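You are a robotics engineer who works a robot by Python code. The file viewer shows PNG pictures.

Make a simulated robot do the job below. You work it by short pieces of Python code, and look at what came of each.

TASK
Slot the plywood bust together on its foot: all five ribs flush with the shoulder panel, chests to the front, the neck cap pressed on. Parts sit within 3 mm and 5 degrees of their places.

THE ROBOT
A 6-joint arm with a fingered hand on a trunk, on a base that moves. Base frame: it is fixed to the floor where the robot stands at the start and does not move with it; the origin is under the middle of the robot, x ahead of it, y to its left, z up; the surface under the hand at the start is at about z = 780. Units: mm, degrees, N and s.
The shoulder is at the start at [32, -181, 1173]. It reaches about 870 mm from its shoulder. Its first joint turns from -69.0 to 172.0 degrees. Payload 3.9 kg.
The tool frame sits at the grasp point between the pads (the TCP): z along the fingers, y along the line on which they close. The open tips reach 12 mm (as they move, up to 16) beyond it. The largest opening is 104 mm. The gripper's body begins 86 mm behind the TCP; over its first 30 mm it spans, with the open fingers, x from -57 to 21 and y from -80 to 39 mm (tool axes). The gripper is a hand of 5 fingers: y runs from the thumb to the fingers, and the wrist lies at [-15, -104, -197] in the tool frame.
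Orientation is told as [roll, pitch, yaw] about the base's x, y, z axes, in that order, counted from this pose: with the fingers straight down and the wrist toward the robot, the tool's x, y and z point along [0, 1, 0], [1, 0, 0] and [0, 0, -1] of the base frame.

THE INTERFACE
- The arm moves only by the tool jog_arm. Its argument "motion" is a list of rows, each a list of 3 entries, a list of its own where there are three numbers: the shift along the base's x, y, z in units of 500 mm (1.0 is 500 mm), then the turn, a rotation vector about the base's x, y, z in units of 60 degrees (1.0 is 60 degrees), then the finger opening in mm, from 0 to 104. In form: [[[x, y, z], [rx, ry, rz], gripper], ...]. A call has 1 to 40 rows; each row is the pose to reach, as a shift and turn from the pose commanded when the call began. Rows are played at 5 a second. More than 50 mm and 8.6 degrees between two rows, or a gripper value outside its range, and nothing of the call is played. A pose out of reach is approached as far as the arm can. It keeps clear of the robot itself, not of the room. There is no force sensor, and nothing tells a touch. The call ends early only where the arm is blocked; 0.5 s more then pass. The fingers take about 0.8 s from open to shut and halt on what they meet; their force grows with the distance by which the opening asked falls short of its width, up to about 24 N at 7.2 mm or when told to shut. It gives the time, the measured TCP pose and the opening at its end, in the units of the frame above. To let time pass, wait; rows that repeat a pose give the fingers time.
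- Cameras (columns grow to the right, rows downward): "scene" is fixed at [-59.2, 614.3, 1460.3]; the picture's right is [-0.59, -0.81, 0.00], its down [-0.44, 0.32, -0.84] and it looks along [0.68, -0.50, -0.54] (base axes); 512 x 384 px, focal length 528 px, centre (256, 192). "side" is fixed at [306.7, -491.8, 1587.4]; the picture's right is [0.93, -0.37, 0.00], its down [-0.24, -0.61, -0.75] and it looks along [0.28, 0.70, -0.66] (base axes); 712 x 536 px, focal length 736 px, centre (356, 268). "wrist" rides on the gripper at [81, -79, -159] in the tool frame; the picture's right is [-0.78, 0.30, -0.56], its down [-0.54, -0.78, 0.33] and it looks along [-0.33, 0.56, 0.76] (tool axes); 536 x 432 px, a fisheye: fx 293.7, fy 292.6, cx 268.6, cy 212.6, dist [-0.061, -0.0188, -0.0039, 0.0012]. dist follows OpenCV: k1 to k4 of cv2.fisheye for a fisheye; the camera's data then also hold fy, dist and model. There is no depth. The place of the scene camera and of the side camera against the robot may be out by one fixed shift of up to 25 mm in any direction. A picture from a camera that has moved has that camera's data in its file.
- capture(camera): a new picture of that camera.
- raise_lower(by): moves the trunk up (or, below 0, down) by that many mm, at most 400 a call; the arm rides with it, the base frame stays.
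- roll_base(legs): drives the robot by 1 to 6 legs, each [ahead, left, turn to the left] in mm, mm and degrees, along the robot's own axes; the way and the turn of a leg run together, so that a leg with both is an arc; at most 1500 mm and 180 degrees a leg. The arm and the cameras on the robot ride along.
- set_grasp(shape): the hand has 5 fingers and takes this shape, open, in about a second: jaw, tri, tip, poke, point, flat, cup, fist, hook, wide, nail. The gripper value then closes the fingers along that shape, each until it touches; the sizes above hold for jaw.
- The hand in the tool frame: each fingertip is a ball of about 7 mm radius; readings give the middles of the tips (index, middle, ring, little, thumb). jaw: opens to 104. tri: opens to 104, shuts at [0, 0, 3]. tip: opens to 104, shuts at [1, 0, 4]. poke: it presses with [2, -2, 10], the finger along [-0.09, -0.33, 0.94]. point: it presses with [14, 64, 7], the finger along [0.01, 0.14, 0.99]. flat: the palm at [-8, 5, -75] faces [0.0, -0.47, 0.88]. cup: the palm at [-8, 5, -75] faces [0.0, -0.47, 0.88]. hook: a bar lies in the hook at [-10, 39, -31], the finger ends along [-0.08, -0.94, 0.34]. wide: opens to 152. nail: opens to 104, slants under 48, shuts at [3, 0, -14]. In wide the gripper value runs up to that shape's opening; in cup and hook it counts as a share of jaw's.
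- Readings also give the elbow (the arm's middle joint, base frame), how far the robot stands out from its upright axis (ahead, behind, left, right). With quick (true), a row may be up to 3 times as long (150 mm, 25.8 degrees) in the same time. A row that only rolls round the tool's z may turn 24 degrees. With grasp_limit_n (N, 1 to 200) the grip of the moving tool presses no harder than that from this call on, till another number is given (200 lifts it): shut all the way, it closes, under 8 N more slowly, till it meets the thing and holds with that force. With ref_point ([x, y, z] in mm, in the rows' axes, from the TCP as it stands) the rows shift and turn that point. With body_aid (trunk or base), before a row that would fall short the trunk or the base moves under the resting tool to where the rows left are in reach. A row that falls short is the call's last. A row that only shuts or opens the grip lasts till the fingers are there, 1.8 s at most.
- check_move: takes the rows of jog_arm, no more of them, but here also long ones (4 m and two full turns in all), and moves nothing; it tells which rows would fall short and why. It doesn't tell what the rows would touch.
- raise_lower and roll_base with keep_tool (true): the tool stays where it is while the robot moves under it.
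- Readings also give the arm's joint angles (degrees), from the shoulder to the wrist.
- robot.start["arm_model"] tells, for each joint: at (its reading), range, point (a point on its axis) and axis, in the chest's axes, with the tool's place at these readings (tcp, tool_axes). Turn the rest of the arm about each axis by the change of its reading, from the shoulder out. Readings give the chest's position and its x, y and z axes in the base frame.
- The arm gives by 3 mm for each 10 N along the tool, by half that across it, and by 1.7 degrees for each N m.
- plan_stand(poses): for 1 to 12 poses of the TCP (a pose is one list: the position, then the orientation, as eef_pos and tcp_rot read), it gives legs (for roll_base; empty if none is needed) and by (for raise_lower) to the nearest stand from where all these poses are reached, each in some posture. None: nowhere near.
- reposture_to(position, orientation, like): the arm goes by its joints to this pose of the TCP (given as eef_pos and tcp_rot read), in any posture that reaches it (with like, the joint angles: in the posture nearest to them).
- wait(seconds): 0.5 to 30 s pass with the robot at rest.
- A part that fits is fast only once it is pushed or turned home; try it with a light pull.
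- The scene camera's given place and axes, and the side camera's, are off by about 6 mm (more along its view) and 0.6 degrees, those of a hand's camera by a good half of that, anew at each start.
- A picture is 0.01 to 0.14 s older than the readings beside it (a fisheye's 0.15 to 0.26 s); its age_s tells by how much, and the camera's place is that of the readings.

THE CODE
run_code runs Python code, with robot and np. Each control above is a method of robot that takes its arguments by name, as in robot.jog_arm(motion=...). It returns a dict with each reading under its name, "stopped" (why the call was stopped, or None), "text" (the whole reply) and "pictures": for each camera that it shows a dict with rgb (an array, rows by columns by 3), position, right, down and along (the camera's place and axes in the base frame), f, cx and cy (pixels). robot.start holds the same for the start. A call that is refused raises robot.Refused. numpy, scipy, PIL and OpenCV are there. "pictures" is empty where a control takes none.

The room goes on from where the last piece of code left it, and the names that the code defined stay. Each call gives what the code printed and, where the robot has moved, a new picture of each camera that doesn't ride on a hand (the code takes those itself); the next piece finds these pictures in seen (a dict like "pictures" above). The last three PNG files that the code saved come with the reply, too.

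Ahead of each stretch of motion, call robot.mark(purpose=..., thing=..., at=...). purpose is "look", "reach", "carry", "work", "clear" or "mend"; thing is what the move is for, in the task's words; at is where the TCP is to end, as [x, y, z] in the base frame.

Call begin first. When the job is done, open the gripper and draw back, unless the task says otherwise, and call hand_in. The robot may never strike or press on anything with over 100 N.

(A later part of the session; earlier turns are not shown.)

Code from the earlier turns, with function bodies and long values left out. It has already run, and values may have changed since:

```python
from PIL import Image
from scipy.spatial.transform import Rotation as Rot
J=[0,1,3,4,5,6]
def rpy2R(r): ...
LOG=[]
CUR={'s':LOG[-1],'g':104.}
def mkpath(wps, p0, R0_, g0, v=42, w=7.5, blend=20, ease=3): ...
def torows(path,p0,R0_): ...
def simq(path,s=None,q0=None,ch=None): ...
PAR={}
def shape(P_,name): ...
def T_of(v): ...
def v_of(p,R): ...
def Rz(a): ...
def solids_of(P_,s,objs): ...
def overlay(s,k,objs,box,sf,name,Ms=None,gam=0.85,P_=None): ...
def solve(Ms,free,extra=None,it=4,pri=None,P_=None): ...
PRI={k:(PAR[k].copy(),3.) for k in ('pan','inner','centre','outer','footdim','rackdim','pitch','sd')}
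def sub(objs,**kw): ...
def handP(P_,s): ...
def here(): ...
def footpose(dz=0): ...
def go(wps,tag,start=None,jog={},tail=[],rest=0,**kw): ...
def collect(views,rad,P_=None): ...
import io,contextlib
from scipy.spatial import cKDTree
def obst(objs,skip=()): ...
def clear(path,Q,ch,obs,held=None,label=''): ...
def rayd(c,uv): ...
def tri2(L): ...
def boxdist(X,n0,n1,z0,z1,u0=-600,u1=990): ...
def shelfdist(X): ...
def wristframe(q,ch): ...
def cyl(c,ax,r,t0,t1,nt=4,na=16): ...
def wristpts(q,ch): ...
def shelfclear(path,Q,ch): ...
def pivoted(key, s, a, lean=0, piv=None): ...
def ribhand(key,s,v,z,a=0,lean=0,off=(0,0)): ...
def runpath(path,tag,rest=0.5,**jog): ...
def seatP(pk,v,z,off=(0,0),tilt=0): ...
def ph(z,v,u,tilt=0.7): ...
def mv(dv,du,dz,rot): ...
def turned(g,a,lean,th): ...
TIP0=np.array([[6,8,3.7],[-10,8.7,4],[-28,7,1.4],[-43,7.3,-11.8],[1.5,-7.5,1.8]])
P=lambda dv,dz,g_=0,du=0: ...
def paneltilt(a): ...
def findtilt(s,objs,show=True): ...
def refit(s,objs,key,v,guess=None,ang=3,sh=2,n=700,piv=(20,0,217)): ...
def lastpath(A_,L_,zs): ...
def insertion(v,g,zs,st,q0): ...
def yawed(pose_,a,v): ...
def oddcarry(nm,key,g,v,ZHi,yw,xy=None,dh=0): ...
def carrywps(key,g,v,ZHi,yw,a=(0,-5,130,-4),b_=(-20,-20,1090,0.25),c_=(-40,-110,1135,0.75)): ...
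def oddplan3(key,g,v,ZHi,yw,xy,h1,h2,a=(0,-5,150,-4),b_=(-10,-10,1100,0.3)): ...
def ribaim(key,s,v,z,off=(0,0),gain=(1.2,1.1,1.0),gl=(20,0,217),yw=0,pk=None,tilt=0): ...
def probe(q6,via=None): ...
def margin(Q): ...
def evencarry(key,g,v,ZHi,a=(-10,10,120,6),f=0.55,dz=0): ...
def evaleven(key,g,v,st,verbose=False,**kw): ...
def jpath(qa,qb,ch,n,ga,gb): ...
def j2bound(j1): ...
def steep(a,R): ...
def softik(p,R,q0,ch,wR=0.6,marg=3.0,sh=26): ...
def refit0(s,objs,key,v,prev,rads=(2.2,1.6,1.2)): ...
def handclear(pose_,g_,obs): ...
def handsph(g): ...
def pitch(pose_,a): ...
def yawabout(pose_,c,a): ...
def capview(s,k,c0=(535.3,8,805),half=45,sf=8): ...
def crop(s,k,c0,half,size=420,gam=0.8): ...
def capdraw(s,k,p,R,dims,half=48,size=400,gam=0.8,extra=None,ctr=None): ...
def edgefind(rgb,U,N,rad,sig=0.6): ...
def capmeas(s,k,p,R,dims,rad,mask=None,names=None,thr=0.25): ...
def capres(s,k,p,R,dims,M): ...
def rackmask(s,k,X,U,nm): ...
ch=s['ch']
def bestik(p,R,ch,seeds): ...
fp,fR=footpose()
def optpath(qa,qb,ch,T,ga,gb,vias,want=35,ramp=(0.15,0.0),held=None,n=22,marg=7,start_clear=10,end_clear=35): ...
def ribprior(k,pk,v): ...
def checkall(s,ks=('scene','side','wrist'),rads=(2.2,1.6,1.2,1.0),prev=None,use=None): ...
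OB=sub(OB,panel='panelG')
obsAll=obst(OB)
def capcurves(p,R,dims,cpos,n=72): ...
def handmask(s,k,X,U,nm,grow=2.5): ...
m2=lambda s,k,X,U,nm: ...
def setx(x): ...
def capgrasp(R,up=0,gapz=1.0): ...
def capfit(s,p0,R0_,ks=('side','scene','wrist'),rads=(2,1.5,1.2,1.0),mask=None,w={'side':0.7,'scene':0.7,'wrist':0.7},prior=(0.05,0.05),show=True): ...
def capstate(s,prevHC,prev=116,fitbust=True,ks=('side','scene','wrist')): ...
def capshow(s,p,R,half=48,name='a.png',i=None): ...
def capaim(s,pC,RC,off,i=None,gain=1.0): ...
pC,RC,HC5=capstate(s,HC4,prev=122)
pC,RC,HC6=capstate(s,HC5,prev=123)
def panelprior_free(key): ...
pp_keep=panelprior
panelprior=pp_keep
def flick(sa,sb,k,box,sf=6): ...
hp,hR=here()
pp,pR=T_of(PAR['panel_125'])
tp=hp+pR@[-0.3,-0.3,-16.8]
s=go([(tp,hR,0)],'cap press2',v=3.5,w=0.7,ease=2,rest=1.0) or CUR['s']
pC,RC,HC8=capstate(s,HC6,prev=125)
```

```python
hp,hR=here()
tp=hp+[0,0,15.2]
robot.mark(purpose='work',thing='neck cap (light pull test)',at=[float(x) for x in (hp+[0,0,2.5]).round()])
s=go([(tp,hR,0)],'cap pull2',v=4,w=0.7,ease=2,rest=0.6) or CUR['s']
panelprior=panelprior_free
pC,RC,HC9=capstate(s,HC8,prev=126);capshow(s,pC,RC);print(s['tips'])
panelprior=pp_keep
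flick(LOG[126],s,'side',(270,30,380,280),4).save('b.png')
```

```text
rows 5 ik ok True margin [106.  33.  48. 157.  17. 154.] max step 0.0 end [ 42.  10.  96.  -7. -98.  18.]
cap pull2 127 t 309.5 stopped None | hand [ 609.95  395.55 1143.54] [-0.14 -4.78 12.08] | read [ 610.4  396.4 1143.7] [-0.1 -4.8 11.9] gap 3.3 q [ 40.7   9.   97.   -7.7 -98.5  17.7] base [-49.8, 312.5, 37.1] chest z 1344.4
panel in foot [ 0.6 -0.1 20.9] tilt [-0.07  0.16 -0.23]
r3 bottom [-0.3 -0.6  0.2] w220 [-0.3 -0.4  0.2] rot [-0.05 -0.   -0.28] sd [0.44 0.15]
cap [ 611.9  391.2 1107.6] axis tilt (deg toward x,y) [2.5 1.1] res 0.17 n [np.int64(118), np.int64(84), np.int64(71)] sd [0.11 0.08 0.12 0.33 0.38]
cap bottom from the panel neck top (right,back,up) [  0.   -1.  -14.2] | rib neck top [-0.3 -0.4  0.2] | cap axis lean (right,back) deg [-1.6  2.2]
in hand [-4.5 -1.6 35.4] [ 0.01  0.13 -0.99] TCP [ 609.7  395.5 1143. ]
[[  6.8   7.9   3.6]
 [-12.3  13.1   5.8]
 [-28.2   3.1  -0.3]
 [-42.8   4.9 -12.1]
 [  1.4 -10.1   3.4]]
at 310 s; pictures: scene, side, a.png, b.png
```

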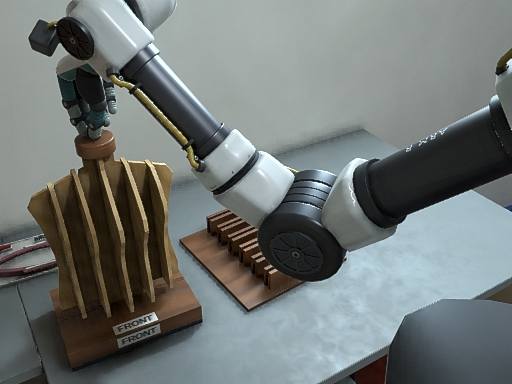

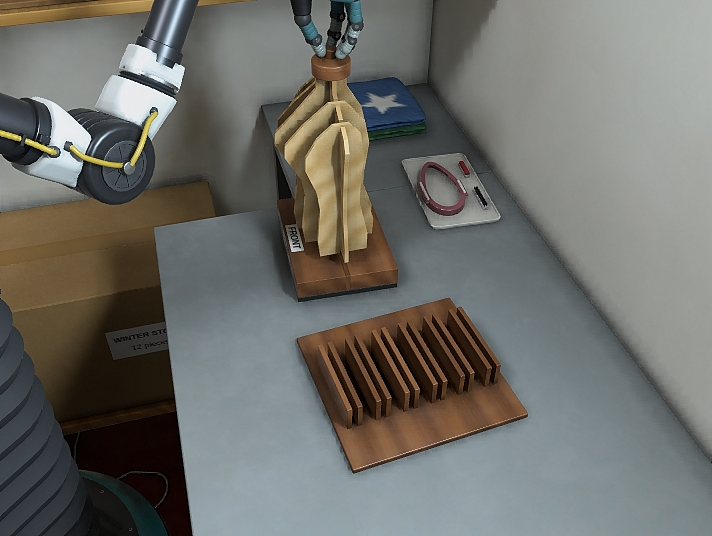

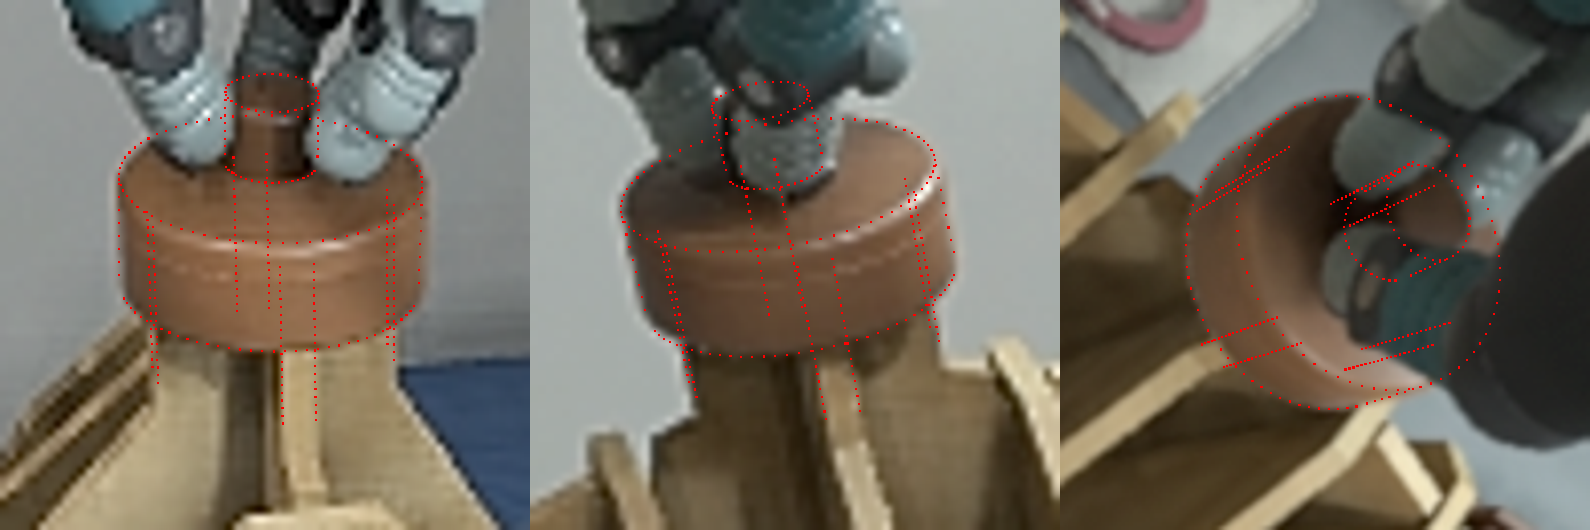

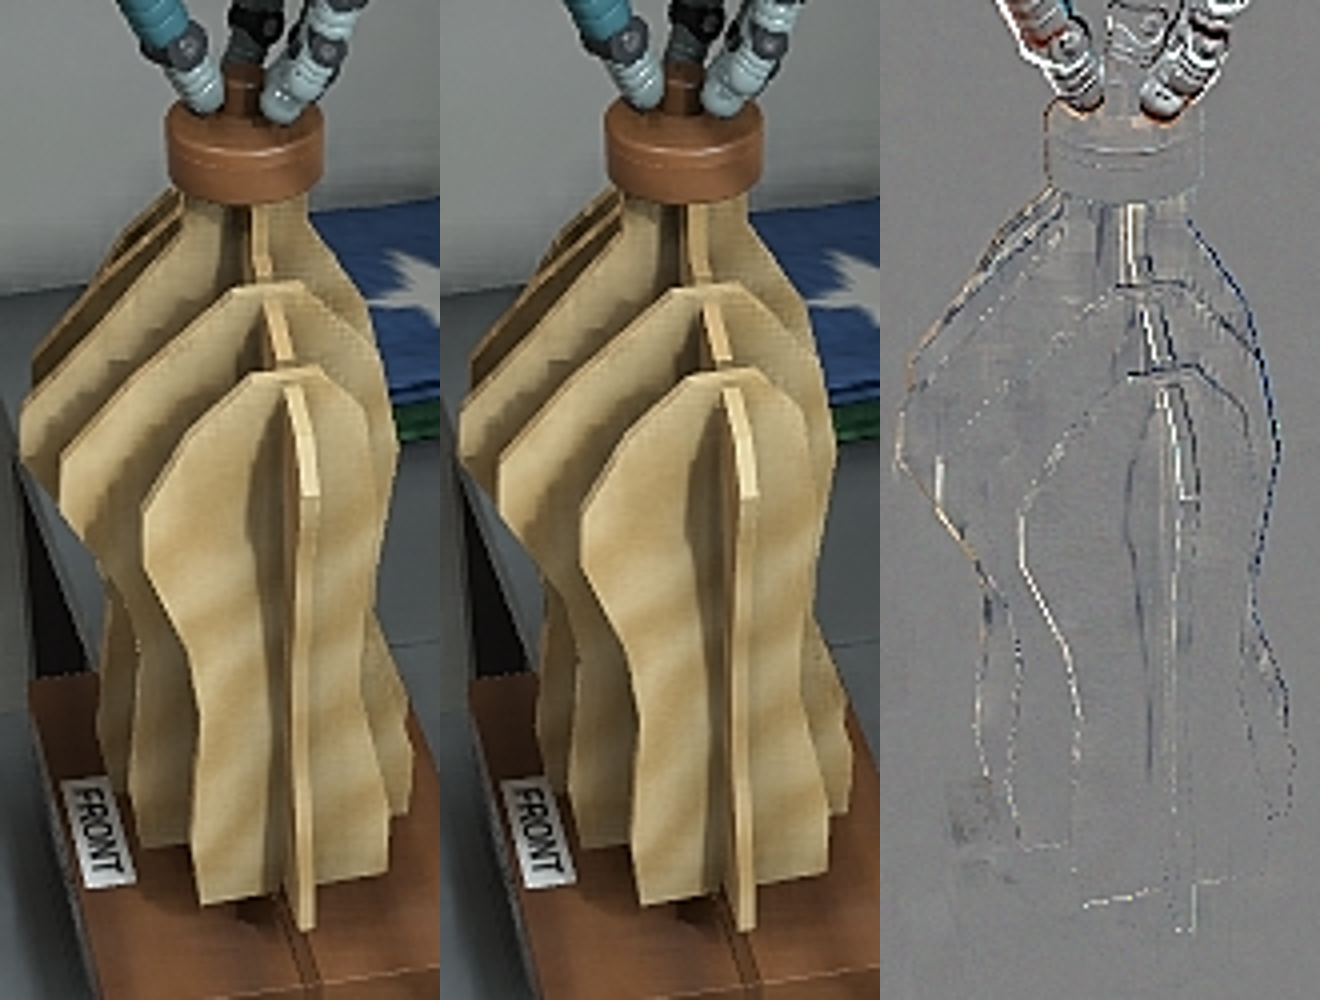

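```python
hp,hR=here()
tp=hp+[0,0.4,2.2]
s=go([(tp,hR,0)],'cap pull3',v=1.2,w=0.7,ease=1,rest=0.6) or CUR['s']
panelprior=panelprior_free
pC,RC,HC10=capstate(s,HC9,prev=127);capshow(s,pC,RC);print(s['tips'])
panelprior=pp_keep
flick(LOG[127],s,'side',(270,30,380,280),4).save('b.png')
```

```text
rows 2 ik ok True margin [107.  33.  48. 157.  17. 154.] max step 0.0 end [ 41.  10.  96.  -7. -98.  18.]
cap pull3 128 t 310.8 stopped None | hand [ 608.79  396.25 1144.17] [-0.07 -4.68 12.12] | read [ 609.8  396.8 1144.4] [-0.1 -4.8 11.9] gap 3.6 q [ 40.8   9.   97.2  -7.8 -98.7  17.6] base [-49.8, 312.5, 37.1] chest z 1343.8
panel in foot [-0.1  0.1 21.5] tilt [-0.02  0.26 -0.02]
r3 bottom [-0.4 -0.3 -0.3] w220 [-0.2 -0.4 -0.3] rot [ 0.02  0.07 -0.26] sd [0.42 0.14]
cap [ 612.2  391.4 1108.3] axis tilt (deg toward x,y) [1.3 0.6] res 0.16 n [np.int64(118), np.int64(87), np.int64(66)] sd [0.1  0.08 0.12 0.33 0.37]
cap bottom from the panel neck top (right,back,up) [  0.1  -0.7 -14.2] | rib neck top [-0.1 -0.4 -0.3] | cap axis lean (right,back) deg [-1.   1.2]
in hand [-4.6 -0.9 35.6] [ 0.    0.11 -0.99] TCP [ 609.3  395.6 1143.8]
[[  5.7   8.6   4.5]
 [-11.6  13.8   5.3]
 [-28.2   3.1  -0.3]
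 [-42.8   4.9 -12.1]
 [  1.4 -10.1   3.4]]
at 311 s; pictures: scene, side, a.png, b.png
```

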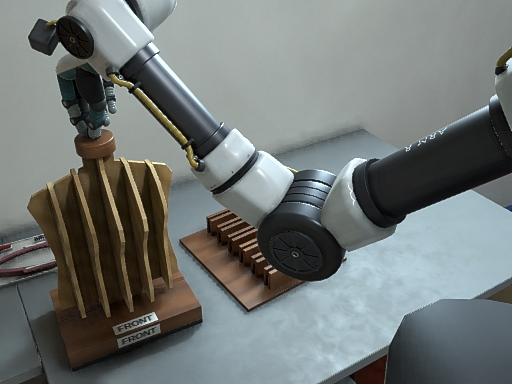

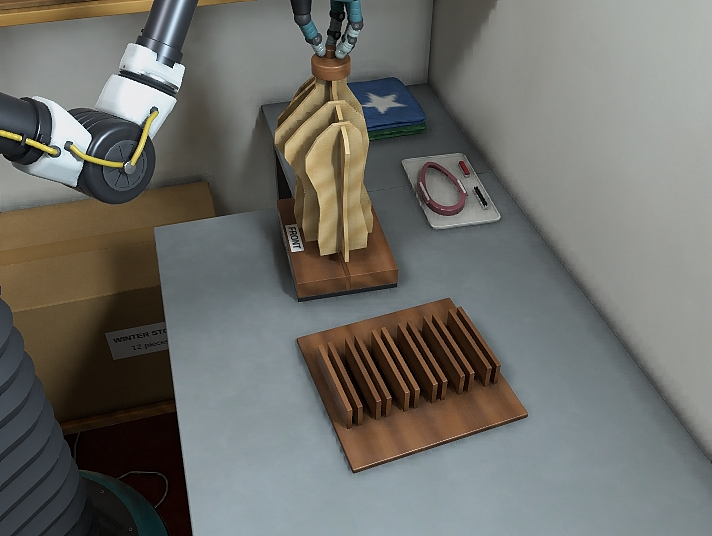

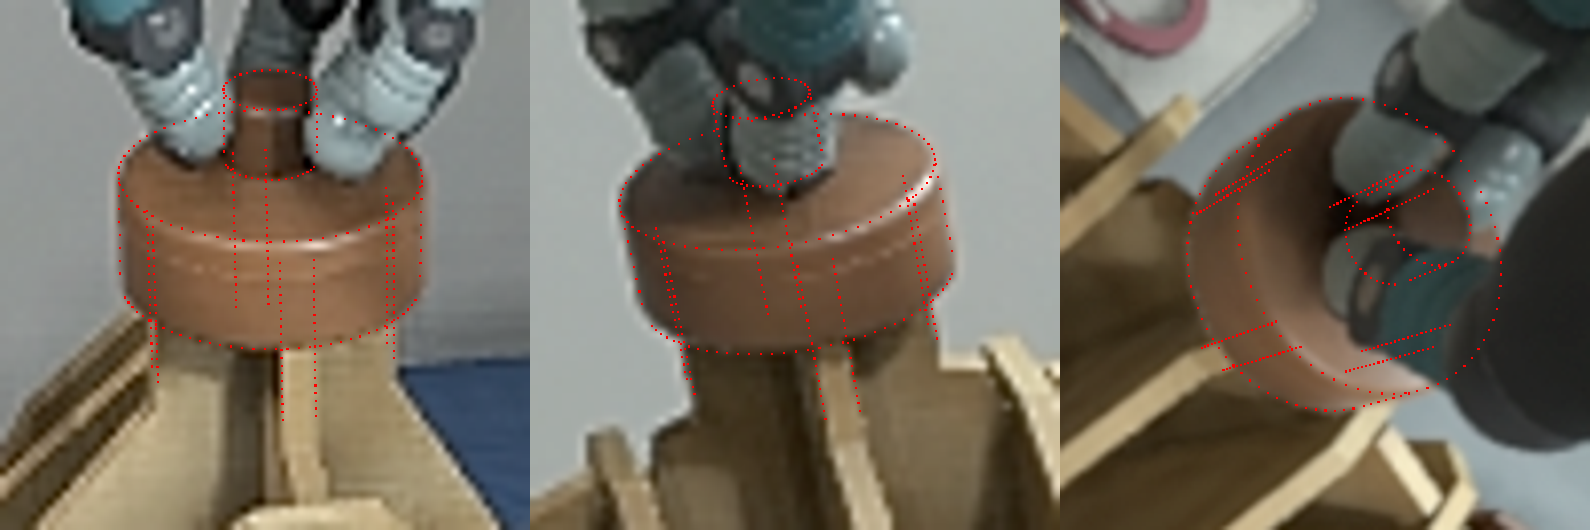

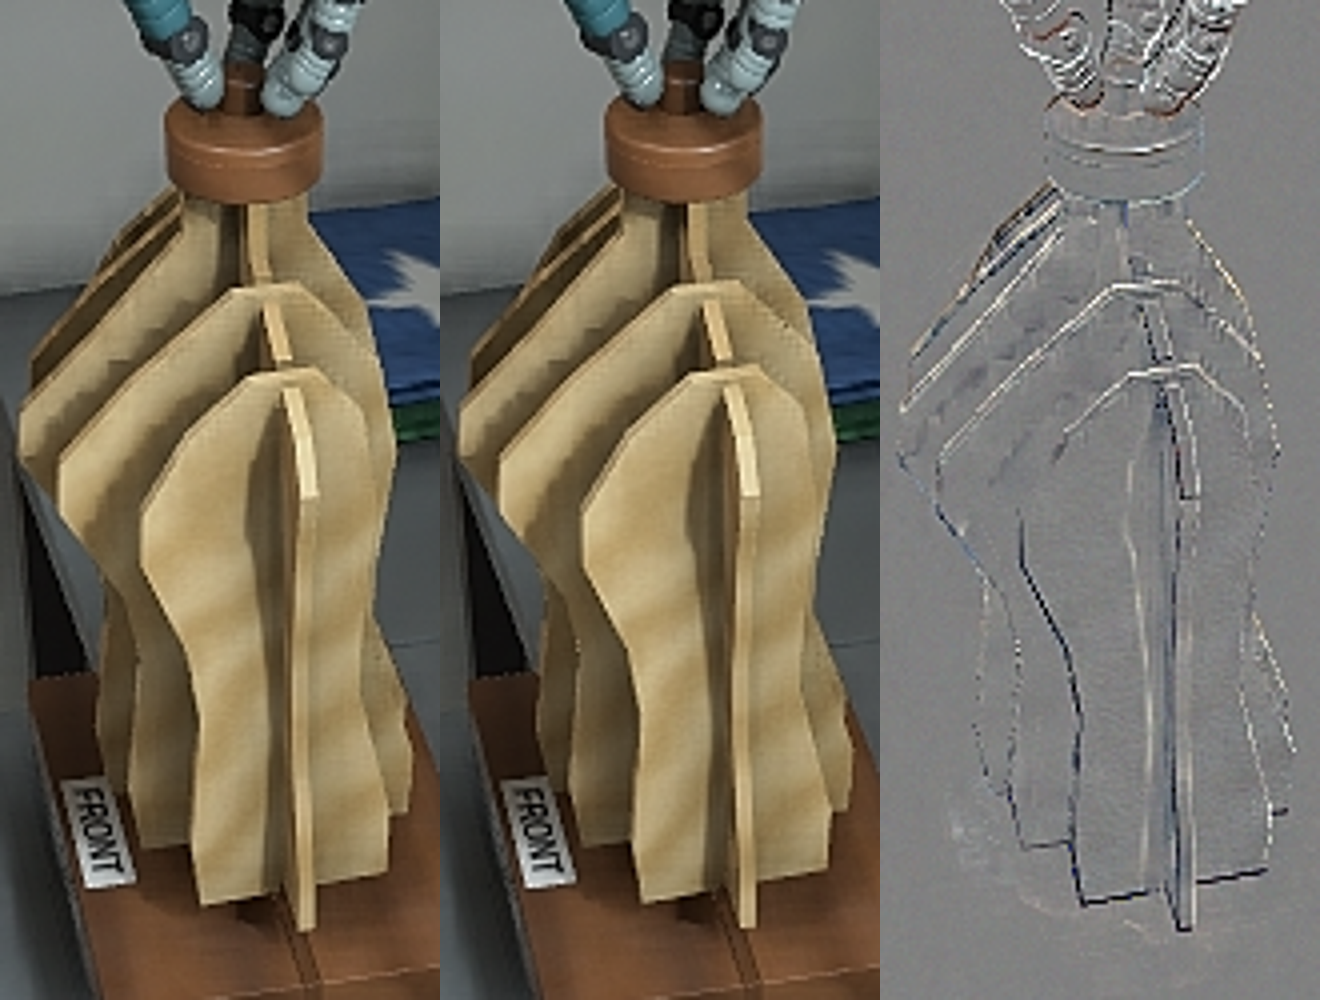

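```python
hp,hR=here()
d1=np.array([0,0.5,-4.3]);cmd=hp+d1
seatTCP=np.array([hp[0],hp[1]+0.5,1141.8])
RB=rpy2R([0,-22,14])
wl=[(seatTCP+[0,0,38],hR,34),(seatTCP+[-85,-35,62],RB,40)]
pth=[(seatTCP,hR,30)]+mkpath(wl,seatTCP,hR,30,v=28,w=5,ease=3,blend=12)
Q=simq(pth);print(len(pth),margin(Q),shelfclear(pth,Q,ch).min(0),Q[-1].round())
capcloud=np.vstack([pC+np.c_[r_*np.cos(np.arange(0,6.28,0.15)),r_*np.sin(np.arange(0,6.28,0.15)),np.full(42,z_)] for r_,z_ in [(27,0),(27,10),(27,20),(22,21.5),(17,22),(12,22.5),(8,26),(8,31),(8,35.5),(3,35.5)]])-[0,0,1]
obsF=dict(obsAll,cap=cKDTree(capcloud))
for P_ in pth: print(P_[0].round(),round(P_[2]),handclear(P_[:2],P_[2],obsF))
clear(pth[-1:],Q[-1:],ch,obsF)
print(robot.check_move(motion=torows(pth,seatTCP,hR))['text'][:60])
```

```text
8 4.052248054578389 [164.3  195.97] [  29.    5.  128.  -15. -100.   12.    1.]
[ 609.  396. 1142.] 30 {'panel': 15.3, 'r3': 8.6, 'cap': 2.0}
[ 609.  396. 1151.] 31 {'panel': 23.1, 'r3': 17.4, 'cap': 7.3}
[ 609.  396. 1168.] 33 {'cap': 19.4}
[ 594.  390. 1184.] 35 {}
[ 570.  380. 1191.] 37 {}
[ 547.  371. 1197.] 38 {}
[ 532.  364. 1202.] 39 {}
[ 524.  361. 1204.] 40 {}
 {}
every row is in reach
fingertips at the last pose, as now be
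at 311 s; pictures: scene, side
```

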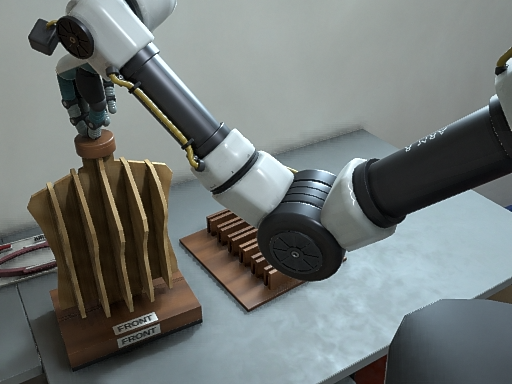

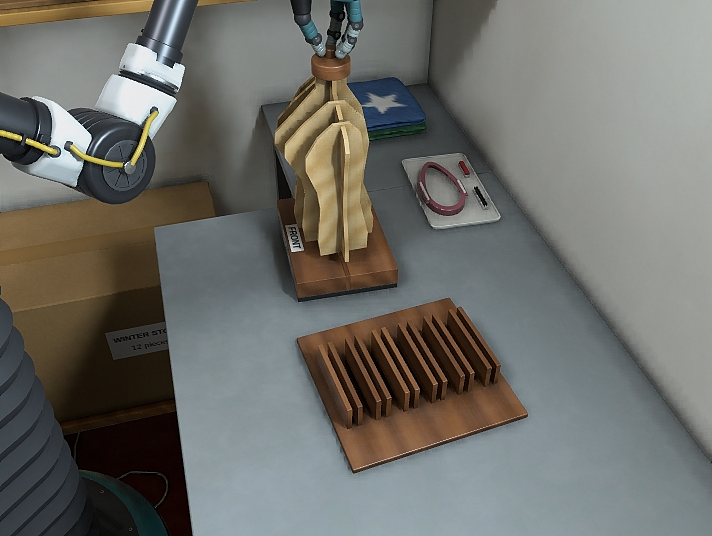

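```python
robot.mark(purpose='work',thing='neck cap',at=[float(x) for x in seatTCP.round()])
s=runpath([(hp+d1/2,hR,0),(hp+d1,hR,0)],'bust down',rest=0) or CUR['s']
hp,hR=here();print(hp.round(1))
wl=[(hp+[0,0,38],hR,34),(hp+[-72,-45,66],RB,40)]
pth=[(hp,hR,30)]+mkpath(wl,hp,hR,30,v=28,w=5,ease=3,blend=12)
Q=simq(pth);print(len(pth),margin(Q),shelfclear(pth,Q,ch).min(0))
assert abs(hp[2]-1142)<2 and margin(Q)>3
robot.mark(purpose='clear',thing='neck cap',at=[float(x) for x in pth[-1][0].round()])
s=runpath(pth,'clear',rest=1.0) or CUR['s']
panelprior=panelprior_free
oA,Ms=checkall(s,prev=126)
panelprior=pp_keep
i=s['i'];pp,pR=T_of(PAR['panel_%d'%i]);top=pp+pR@[0,0,280]
pC,RC=capfit(s,top+pR@[0,-0.7,-14.5],pR,mask=lambda s,k,X,U,nm:handmask(s,k,X,U,nm,2.0))
print('cap from neck top',(pR.T@(pC-top)).round(1),'lean',np.degrees((pR.T@RC[:,2])[:2]).round(1))
capshow(s,pC,RC);overlay(s,'side',oA,(260,30,410,310),4,'b.png');Image.fromarray(s['wrist']['rgb']).resize((1072,864)).save('c.png')
```

```text
bust down 129 t 311.4 stopped None | hand [ 609.29  395.97 1143.55] [-0.09 -4.89 12.14] | read [ 608.7  396.5 1143.6] [-0.1 -5.1 12. ] gap 3.6 q [ 40.6   8.9  97.2  -7.8 -98.3  17.7] base [-49.8, 312.5, 37.1] chest z 1345.3
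[ 609.6  396.1 1143.3]
8 4.604607816842257 [164.51 195.76]
clear 130 t 315.8 stopped None | hand [ 537.38  352.86 1210.08] [ -0.11 -21.81  13.98] | read [ 537.3  352.5 1209.2] [ -0.1 -21.9  13.9] gap 38.7 q [  29.9    9.1  126.9  -12.  -100.9   14.2] base [-49.8, 312.5, 37.1] chest z 1345.8
panel in foot [-0.3 -1.1 20.9] tilt [ 1.49 -0.11 -0.03]
r4 bottom [ 0.3 -0.4  1.6] w220 [0.4 0.6 1.6] rot [-0.28  0.01  1.01] sd [0.79 0.35]
r1 bottom [-0.5  0.2  0.1] w220 [-0.2 -1.2  0.1] rot [0.35 0.09 0.18] sd [0.72 0.16]
r3 bottom [-0.4 -0.3  0.5] w220 [-0.3 -0.6  0.5] rot [ 0.08  0.05 -0.17] sd [0.5  0.15]
r5 bottom [-0.1  0.4 -0.2] w220 [ 0.3 -0.2 -0.3] rot [0.17 0.1  0.42] sd [0.17 0.16]
r2 bottom [-0.3 -0.2 -0.8] w220 [ 0.2  1.4 -0.8] rot [-0.42  0.15  3.93] sd [0.17 0.22]
cap [ 604.9  394.4 1107.4] axis tilt (deg toward x,y) [-1.2  0.2] res 0.16 n [np.int64(164), np.int64(166), np.int64(152)] sd [0.1  0.08 0.08 0.26 0.22]
cap from neck top [ -0.   -0.1 -14.3] lean [0.  0.2]
at 316 s; pictures: scene, side, a.png, b.png, c.png
```

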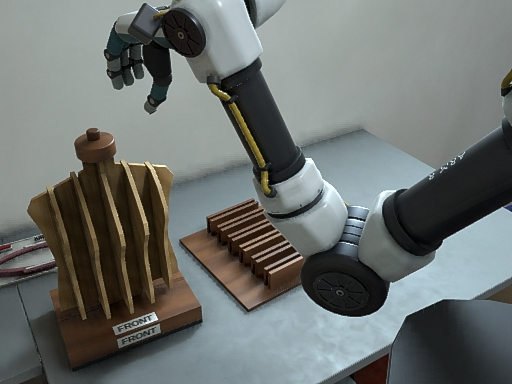

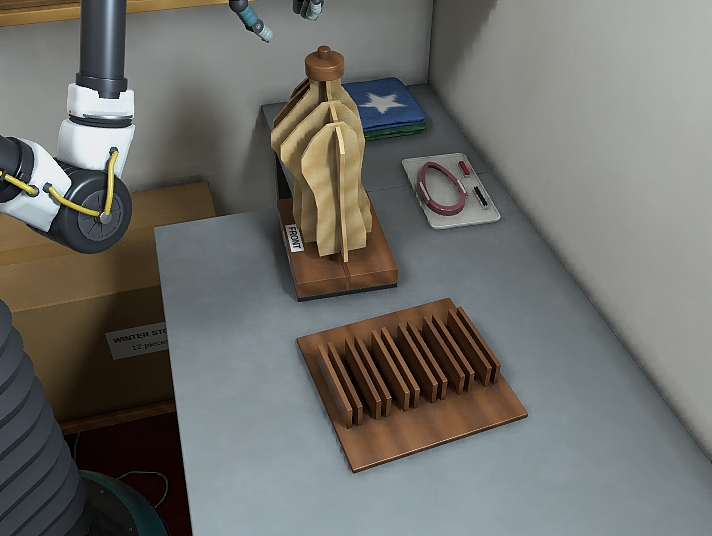

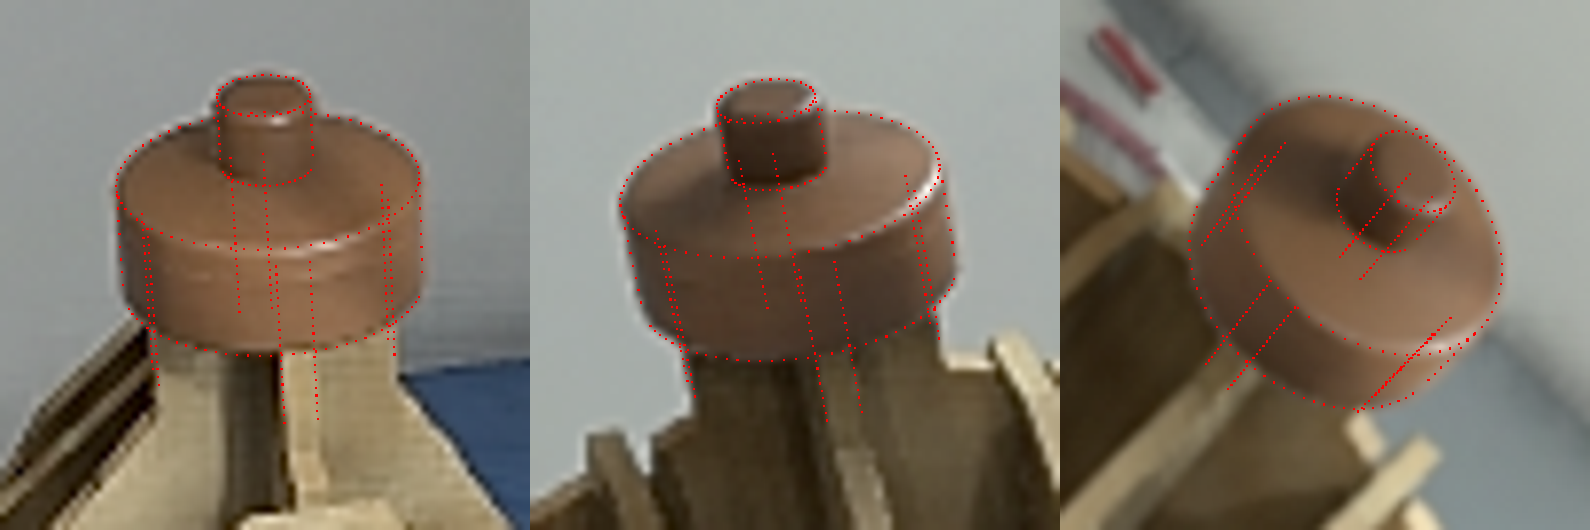

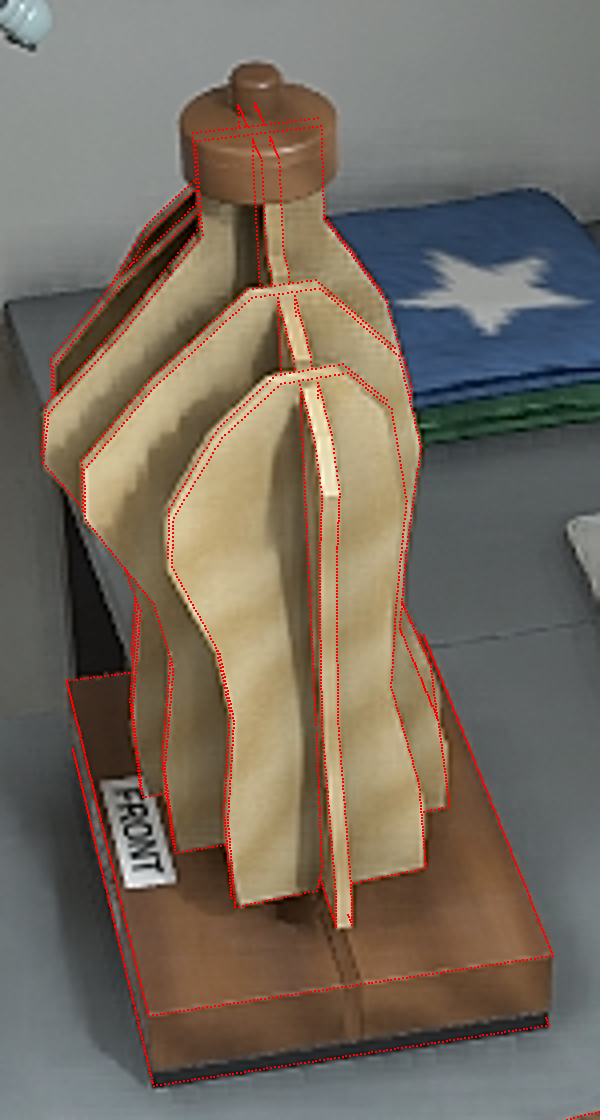

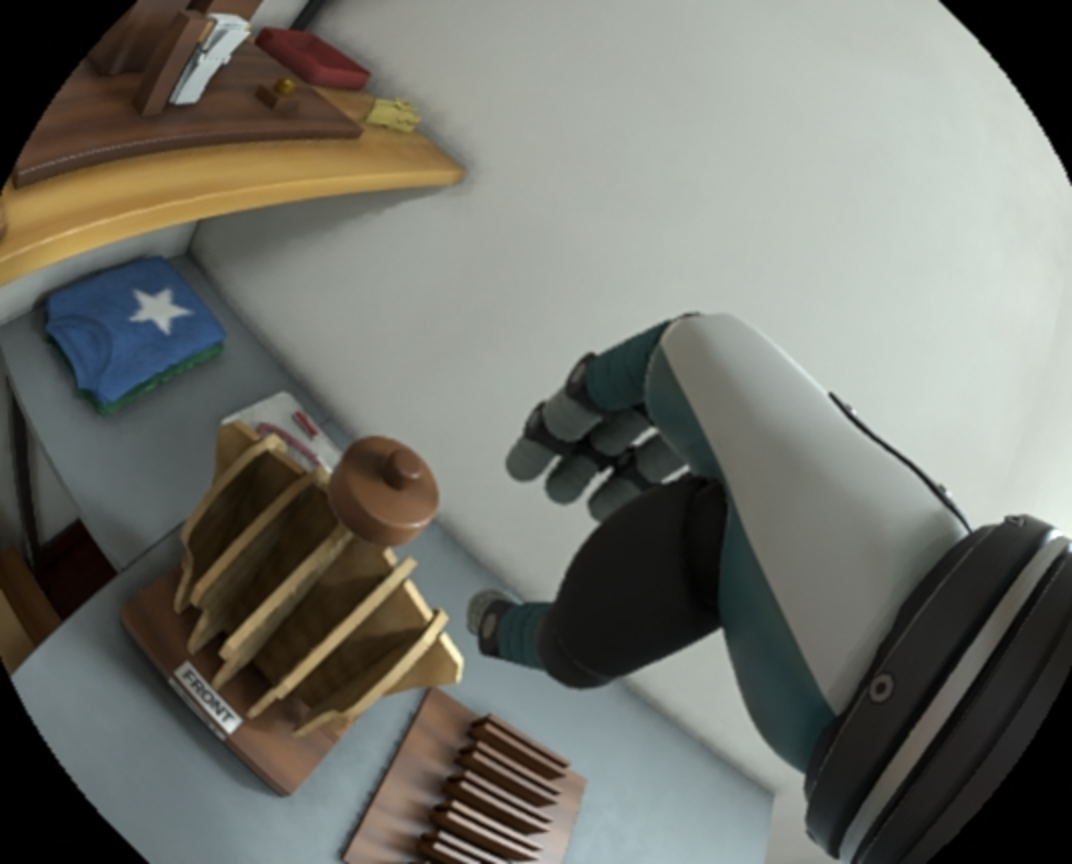

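```python
sol=solids_of(PAR,s,oA)
def polyAC(P):
    x,y=P[:,0],P[:,1];x2,y2=np.roll(x,-1),np.roll(y,-1);c=x*y2-x2*y;A=c.sum()/2
    return abs(A),np.array([((x+x2)*c).sum(),((y+y2)*c).sum()])/(6*A)
for (n,k),(polys,T,p,R) in zip(oA,sol):
    print(n,T,[ (round(polyAC(np.array(P))[0]),polyAC(np.array(P))[1].round(1).tolist()) for P in polys][:3])
for j in (95,96,104,106,107,111,112,113,116,117,119,122,124,125,126,127,128,130):
    s_=LOG[j]
    with contextlib.redirect_stdout(io.StringIO()) as o_:
        o=findtilt(s_,OB,False);pk='panel_%d'%j;k='r2t_%d'%j;PAR[k]=v_of(seatP(pk,-72,0)[0],Rz(2)@seatP(pk,-72,0)[1]);o=sub(o,r2=k)
        for rad in (2,1.4,1.0):
            Ms_=collect([(s_,kk,o,['foot','panel','r2']) for kk in ('scene','side')],rad);solve(Ms_,[k,pk],[panelprior(pk),ribprior(k,pk,-72)],3,PRI)
    pp,pR=T_of(PAR[pk]);p,R=T_of(PAR[k])
    print(j,s_['tag'],round(s_['t']),'r2 rot',np.degrees(Rot.from_matrix(pR.T@R@Rz(90)).as_rotvec()).round(2),'panel',np.degrees(Rot.from_matrix(fR.T@pR).as_rotvec()).round(2),[(M['k'],len(M['e'])) for M in Ms_ if M['name']=='r2'])
```

```text
foot 37.04694222453793 [(35020, [0.0, 0.0]), (547, [-0.0, -0.0])]
rack 6.695369769789269 [(59684, [0.0, 0.0])]
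panel 6.046840036424459 [(45693, [0.0, 104.7])]
r1 6.046840036424459 [(22718, [7.5, 115.6])]
r2 6.046840036424459 [(15308, [5.1, 113.1])]
r3 6.046840036424459 [(27818, [7.4, 126.4])]
r4 6.046840036424459 [(15308, [5.1, 113.1])]
r5 6.046840036424459 [(22718, [7.5, 115.6])]
95 r2 released 215 r2 rot [0.49 0.01 3.39] panel [ 0.08 -0.01  0.11] [('scene', 72), ('side', 95)]
96 turned to rack 216 r2 rot [ 0.5  -0.01  3.66] panel [ 0.07 -0.    0.1 ] [('scene', 85), ('side', 59)]
104 r5 released 245 r2 rot [ 0.52 -0.01  3.55] panel [0.23 0.   0.1 ] [('scene', 28), ('side', 98)]
106 r4 over slot 257 r2 rot [0.51 0.   3.49] panel [ 0.24 -0.02  0.09] [('scene', 83), ('side', 97)]
107 r4 235 260 r2 rot [0.52 0.01 3.48] panel [ 0.24 -0.02  0.1 ] [('scene', 83), ('side', 97)]
111 r4 72 269 r2 rot [ 0.51 -0.03  3.34] panel [0.39 0.   0.01] [('scene', 81), ('side', 101)]
112 r4 seat 272 r2 rot [0.58 0.02 3.18] panel [ 0.45 -0.3  -0.12] [('scene', 43), ('side', 94)]
113 r4 square 274 r2 rot [ 0.51 -0.07  3.13] panel [ 0.25 -0.73 -0.25] [('scene', 38), ('side', 96)]
116 r4 released 280 r2 rot [ 0.55 -0.01  3.05] panel [ 0.3   0.08 -0.23] [('scene', 42), ('side', 100)]
117 cap pre 285 r2 rot [ 0.54 -0.02  3.31] panel [ 0.3  -0.01 -0.24] [('scene', 81), ('side', 102)]
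119 cap hover 294 r2 rot [ 0.55 -0.01  3.33] panel [ 0.29 -0.01 -0.27] [('scene', 80), ('side', 101)]
122 cap -6 299 r2 rot [ 0.54 -0.01  3.32] panel [ 0.29 -0.01 -0.26] [('scene', 81), ('side', 101)]
124 cap press 303 r2 rot [ 0.53 -0.04  3.2 ] panel [ 0.2   0.01 -0.28] [('scene', 80), ('side', 99)]
125 cap pull 305 r2 rot [ 0.6  -0.07  3.3 ] panel [ 0.02  0.01 -0.44] [('scene', 83), ('side', 100)]
126 cap press2 307 r2 rot [ 0.6  -0.09  3.31] panel [-0.29  0.04 -0.44] [('scene', 80), ('side', 97)]
127 cap pull2 310 r2 rot [ 0.54 -0.09  3.17] panel [-0.06  0.18 -0.24] [('scene', 81), ('side', 92)]
128 cap pull3 311 r2 rot [0.54 0.04 3.28] panel [-0.02  0.21 -0.11] [('scene', 83), ('side', 95)]
130 clear 316 r2 rot [0.65 0.05 3.2 ] panel [ 1.5  -0.13 -0.16] [('scene', 78), ('side', 87)]
at 316 s; pictures: none, as the robot has not moved
```

```python
s=CUR['s'];ch=s['ch']
print(shape(PAR,'r2')[0][0].round(0).tolist())
def capcl(pC,RC): return np.vstack([pC+np.c_[r_*np.cos(np.arange(0,6.28,0.15)),r_*np.sin(np.arange(0,6.28,0.15)),np.full(42,z_)]@RC.T for r_,z_ in [(26.8,0),(26.8,4),(26.8,8),(26.8,12),(26.8,16),(26.8,20),(22,21.5),(17,22),(12,22.5),(8,26),(8,31),(8,35.5),(3,35.5)]])
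obsF=dict(obst(oA),cap=cKDTree(capcl(pC,RC)))
print(TIP0)
IDX=np.array([6,7,4.])
pp,pR=T_of(PAR['panel_130'])
def nudgepose(R,gap,u=43,w=172): 
    c=pp+pR@[72+10+gap,-u,w];return c-R@IDX,R
for roll in (0,10,20,30):
    for pit in (-25,-40):
        for yw in (-8,10):
            R=rpy2R([roll,pit,yw]);P_=nudgepose(R,2.5);qs=bestik(P_[0],R,ch,[np.array(s['q'])[J]])
            print(roll,pit,yw,R[:,2].round(2),handclear(P_,0,obsF),[(q[J].round().astype(int).tolist(),round(margin(np.r_[q[J],1][None]))) for q in qs])
```

```text
[[38.0, 0.0], [39.0, 44.0], [35.0, 90.0], [38.0, 121.0], [53.0, 161.0], [51.0, 181.0], [33.0, 209.0], [11.0, 227.0], [-12.0, 227.0], [-27.0, 210.0], [-32.0, 171.0], [-28.0, 129.0], [-26.0, 91.0], [-36.0, 43.0], [-39.0, 0.0], [-6.0, 0.0], [-3.0, 10.0], [-3.0, 80.0], [3.0, 80.0], [3.0, 10.0], [6.0, 0.0]]
[[  6.    8.    3.7]
 [-10.    8.7   4. ]
 [-28.    7.    1.4]
 [-43.    7.3 -11.8]
 [  1.5  -7.5   1.8]]
0 -25 -8 [ 0.42 -0.06 -0.91] {'panel': 20.9, 'r2': -1.2} [([4, 4, 109, -40, -68, 46], 11)]
0 -25 10 [ 0.42  0.07 -0.91] {'panel': 14.5, 'r2': -4.0} [([-2, 16, 115, -18, -60, 37], 12)]
0 -40 -8 [ 0.64 -0.09 -0.77] {'r2': -1.2} [([-3, 3, 103, -61, -51, 65], 4)]
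0 -40 10 [ 0.63  0.11 -0.77] {'panel': 20.6, 'r2': -2.2} [([-10, 15, 109, -41, -39, 57], 17)]
10 -25 -8 [ 0.44  0.11 -0.89] {'panel': 20.2, 'r2': -0.2} [([-1, 10, 113, -30, -62, 53], 14)]
10 -25 10 [ 0.38  0.24 -0.89] {'panel': 11.8, 'r2': -1.7} [([-7, 25, 117, -7, -53, 47], 11)]
10 -40 -8 [ 0.65  0.08 -0.75] {'r2': -0.3} [([-7, 9, 106, -53, -45, 71], 11)]
10 -40 10 [ 0.59  0.28 -0.75] {'panel': 17.7, 'r2': -0.9} [([-13, 23, 109, -35, -31, 66], 17)]
20 -25 -8 [ 0.44  0.28 -0.85] {'panel': 18.8, 'r2': -0.1} [([-6, 17, 115, -22, -55, 62], 13)]
20 -25 10 [ 0.33  0.41 -0.85] {'panel': 10.1, 'r2': -0.8} [([-12, 34, 116, 0, -42, 57], 12)]
20 -40 -8 [ 0.65  0.25 -0.72] {'panel': 23.1, 'r2': -0.3} [([-11, 15, 106, -49, -37, 82], 18)]
20 -40 10 [ 0.54  0.44 -0.72] {'panel': 14.7, 'r2': -0.6} [([-16, 31, 106, -37, -20, 84], 19)]
30 -25 -8 [ 0.43  0.44 -0.78] {'panel': 17.6, 'r2': -0.0} [([-11, 24, 114, -17, -43, 74], 13)]
30 -25 10 [ 0.27  0.56 -0.78] {'panel': 6.9, 'r2': -0.5} [([-16, 41, 112, 6, -28, 65], 14)]
30 -40 -8 [ 0.62  0.42 -0.66] {'panel': 21.0, 'r2': -0.2} [([-15, 23, 104, -54, -27, 101], 20)]
30 -40 10 [ 0.46  0.59 -0.66] {'panel': 11.8, 'r2': -0.6} [([-19, 47, 95, -87, -10, 157], 15)]
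at 316 s; pictures: none, as the robot has not moved
```

```python
RN=rpy2R([15,-27,-8]);IDX=np.array([6,8,3.7])
Ppre=nudgepose(RN,10)[0];hp,hR=here()
wl=[(Ppre+[-12,-14,75],RN,0),(Ppre,RN,0)]
path=mkpath(wl,hp,hR,CUR['g'],v=38,w=6,ease=3,blend=25)
Q=simq(path);print(len(path),margin(Q),shelfclear(path,Q,ch).min(0),Q[-1].round())
for P_ in path: print(P_[0].round(),round(P_[2]),handclear(P_[:2],P_[2],obsF))
clear(path,Q,ch,obsF)
```

```text
8 2.991729541832361 [217.78 250.94] [ -6.  14. 114. -27. -56.  60.   1.]
[ 537.  347. 1198.] 37 {}
[ 536.  336. 1177.] 30 {}
[ 534.  320. 1146.] 19 {}
[ 532.  304. 1114.] 9 {}
[ 532.  292. 1080.] 0 {}
[ 537.  297. 1045.] 0 {'r2': 17.2}
[ 541.  301. 1022.] 0 {'panel': 24.1, 'r2': 9.2}
[ 543.  303. 1011.] 0 {'panel': 22.3, 'r2': 6.9}
 {'hand-r2': (6.9, 7), 'hand-panel': (22.3, 7), 'hand-r5': (45.5, 7), 'hand-cap': (57.6, 2)}
at 316 s; pictures: none, as the robot has not moved
```

```python
wl=[(Ppre+[2,-14,75],RN,0),(Ppre,RN,0)]
path=mkpath(wl,hp,hR,CUR['g'],v=38,w=6,ease=3,blend=25)
Q=simq(path);print(len(path),margin(Q));clear(path,Q,ch,obsF)
robot.mark(purpose='mend',thing='right outer rib (square its twist)',at=[float(x) for x in Ppre.round()])
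s=runpath(path,'beside r2',rest=0.6) or CUR['s']
def reseed(s,prev):
    # ribs start from their last place relative to the panel
    pass
oA,Ms=checkall(s)
def tipinpanel(s,t=None):
    hp,hR=handP(PAR,s);pp,pR=T_of(PAR['panel_%d'%s['i']]);return (hp+np.array(s['tips'] if t is None else t)@hR.T-pp)@pR
print(s['tips'],tipinpanel(s).round(1))
overlay(s,'wrist',oA,(0,100,400,432),3,'c.png')
```

```text
8 3.8121861184022237
 {'hand-r2': (6.9, 7), 'hand-panel': (21.6, 5), 'hand-r5': (45.5, 7), 'hand-cap': (53.5, 2)}
beside r2 131 t 319.2 stopped None | hand [ 542.97  303.86 1013.82] [ 15.33 -27.03  -8.03] | read [ 541.3  304.6 1013.2] [ 15.3 -27.1  -8.1] gap 0.1 q [ -5.5  13.9 115.2 -27.6 -56.9  59. ] base [-49.8, 312.5, 37.1] chest z 1345.2
panel in foot [-0.4 -0.9 20.9] tilt [ 1.51 -0.07 -0.12]
r4 bottom [ 0.4  0.6 -0.6] w220 [ 0.4 -1.9 -0.6] rot [ 0.67 -0.01  1.11] sd [0.27 0.35]
r1 bottom [-0.4  0.4 -0.5] w220 [-0.1 -0.8 -0.5] rot [0.3  0.07 0.27] sd [0.23 0.15]
r3 bottom [-0.3  0.  -0.5] w220 [-0.3 -0.7 -0.5] rot [ 0.19  0.02 -0.11] sd [0.28 0.13]
r5 bottom [ 0.   0.3 -0.4] w220 [ 0.2 -0.4 -0.4] rot [0.2  0.03 0.45] sd [0.16 0.11]
r2 bottom [ 0.   0.7 -0.4] w220 [ 0.2 -1.8 -0.4] rot [0.65 0.01 3.37] sd [0.16 0.16]
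[[  7.1   3.9   3.7]
 [-11.1   1.9   3.6]
 [-27.7   4.    0.6]
 [-41.8   6.  -13.2]
 [  0.5  -3.4   1.9]] [[ 91.2 -47.  172.4]
 [108.8 -46.7 167.2]
 [125.6 -44.1 166.8]
 [142.8 -46.4 176.3]
 [ 98.  -53.5 169.2]]
at 319 s; pictures: scene, side, c.png
```

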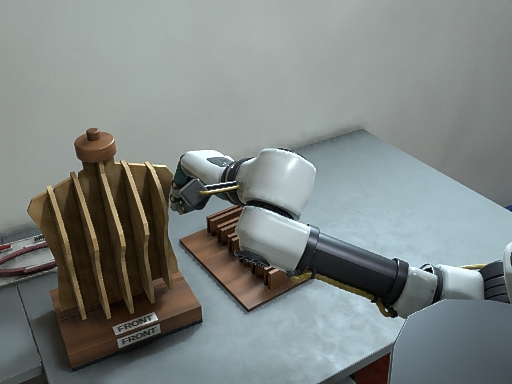

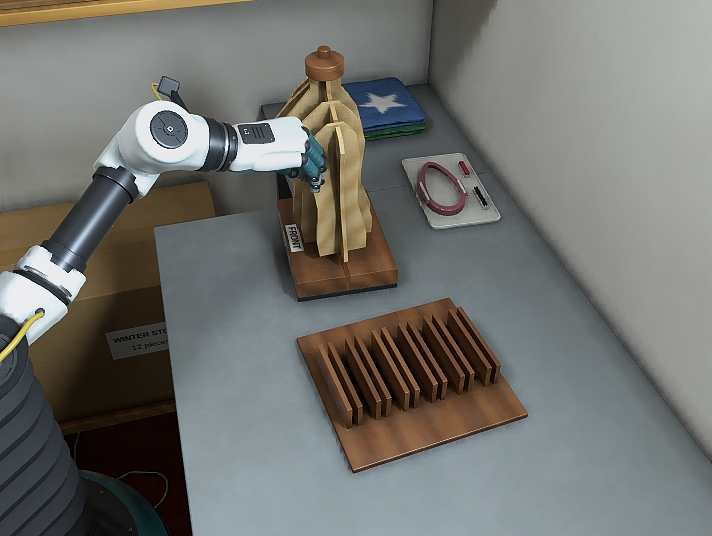

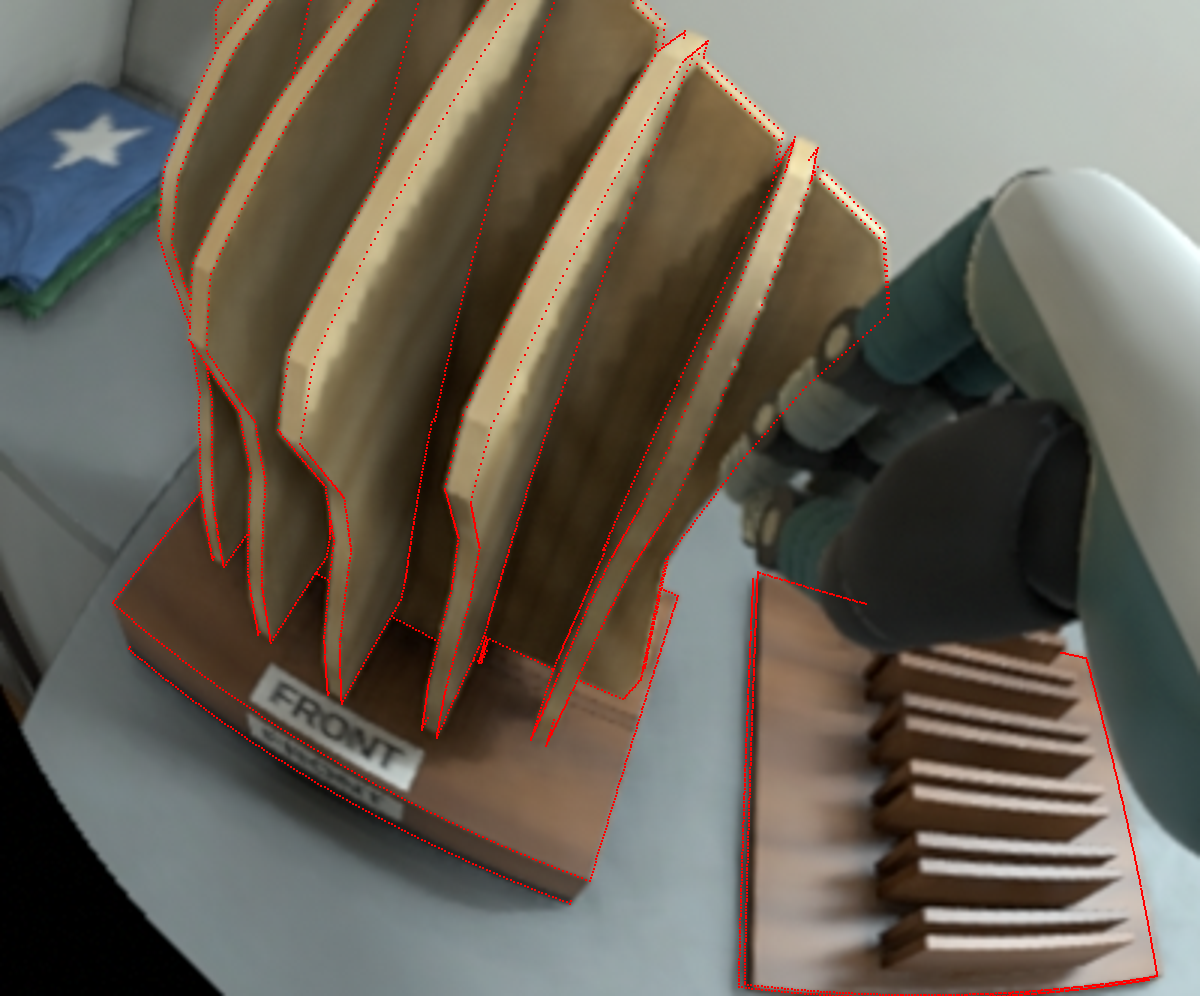

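```python
hp,hR=here();pp,pR=T_of(PAR['panel_131'])
tp=hp+pR@[-9.0,2.5,0]
robot.mark(purpose='mend',thing='right outer rib (square its twist)',at=[float(x) for x in tp.round()])
s=go([(tp,hR,0)],'r2 nudged',v=3,w=1,ease=1,rest=0.6) or CUR['s']
oA,Ms=checkall(s)
print(tipinpanel(s).round(1))
overlay(s,'wrist',oA,(0,100,400,432),3,'c.png')
```

```text
rows 4 ik ok True margin [ 61.  36.  30. 136.  58. 113.] max step 0.0 end [ -4.  13. 113. -28. -56.  58.]
r2 nudged 132 t 320.9 stopped None | hand [ 547.87  310.74 1012.37] [ 15.27 -27.03  -7.99] | read [ 545.2  311.8 1011.7] [ 15.3 -27.1  -8.1] gap 0.1 q [ -3.9  12.5 113.6 -28.2 -56.5  58.1] base [-49.8, 312.5, 37.1] chest z 1345.2
panel in foot [-0.3 -0.9 20.8] tilt [ 1.51 -0.07 -0.12]
r4 bottom [ 0.1  0.5 -0.6] w220 [ 0.2 -1.8 -0.6] rot [0.59 0.02 1.31] sd [0.27 0.34]
r1 bottom [-0.5  0.5 -0.5] w220 [-0.2 -0.7 -0.5] rot [0.3  0.08 0.3 ] sd [0.23 0.15]
r3 bottom [-0.3 -0.  -0.1] w220 [-0.4 -0.8 -0.1] rot [ 0.21 -0.01 -0.13] sd [0.28 0.11]
r5 bottom [-0.1  0.3 -0.2] w220 [ 0.1 -0.2 -0.2] rot [0.11 0.06 0.52] sd [0.17 0.1 ]
r2 bottom [ 0.3  0.9 -0.4] w220 [ 0.  -2.3 -0.4] rot [ 0.84 -0.08  1.01] sd [0.16 0.16]
[[ 82.7 -43.3 170.7]
 [100.3 -43.  165.6]
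 [117.1 -40.4 165.2]
 [134.3 -42.7 174.7]
 [ 89.6 -49.9 167.6]]
at 321 s; pictures: scene, side, c.png
```

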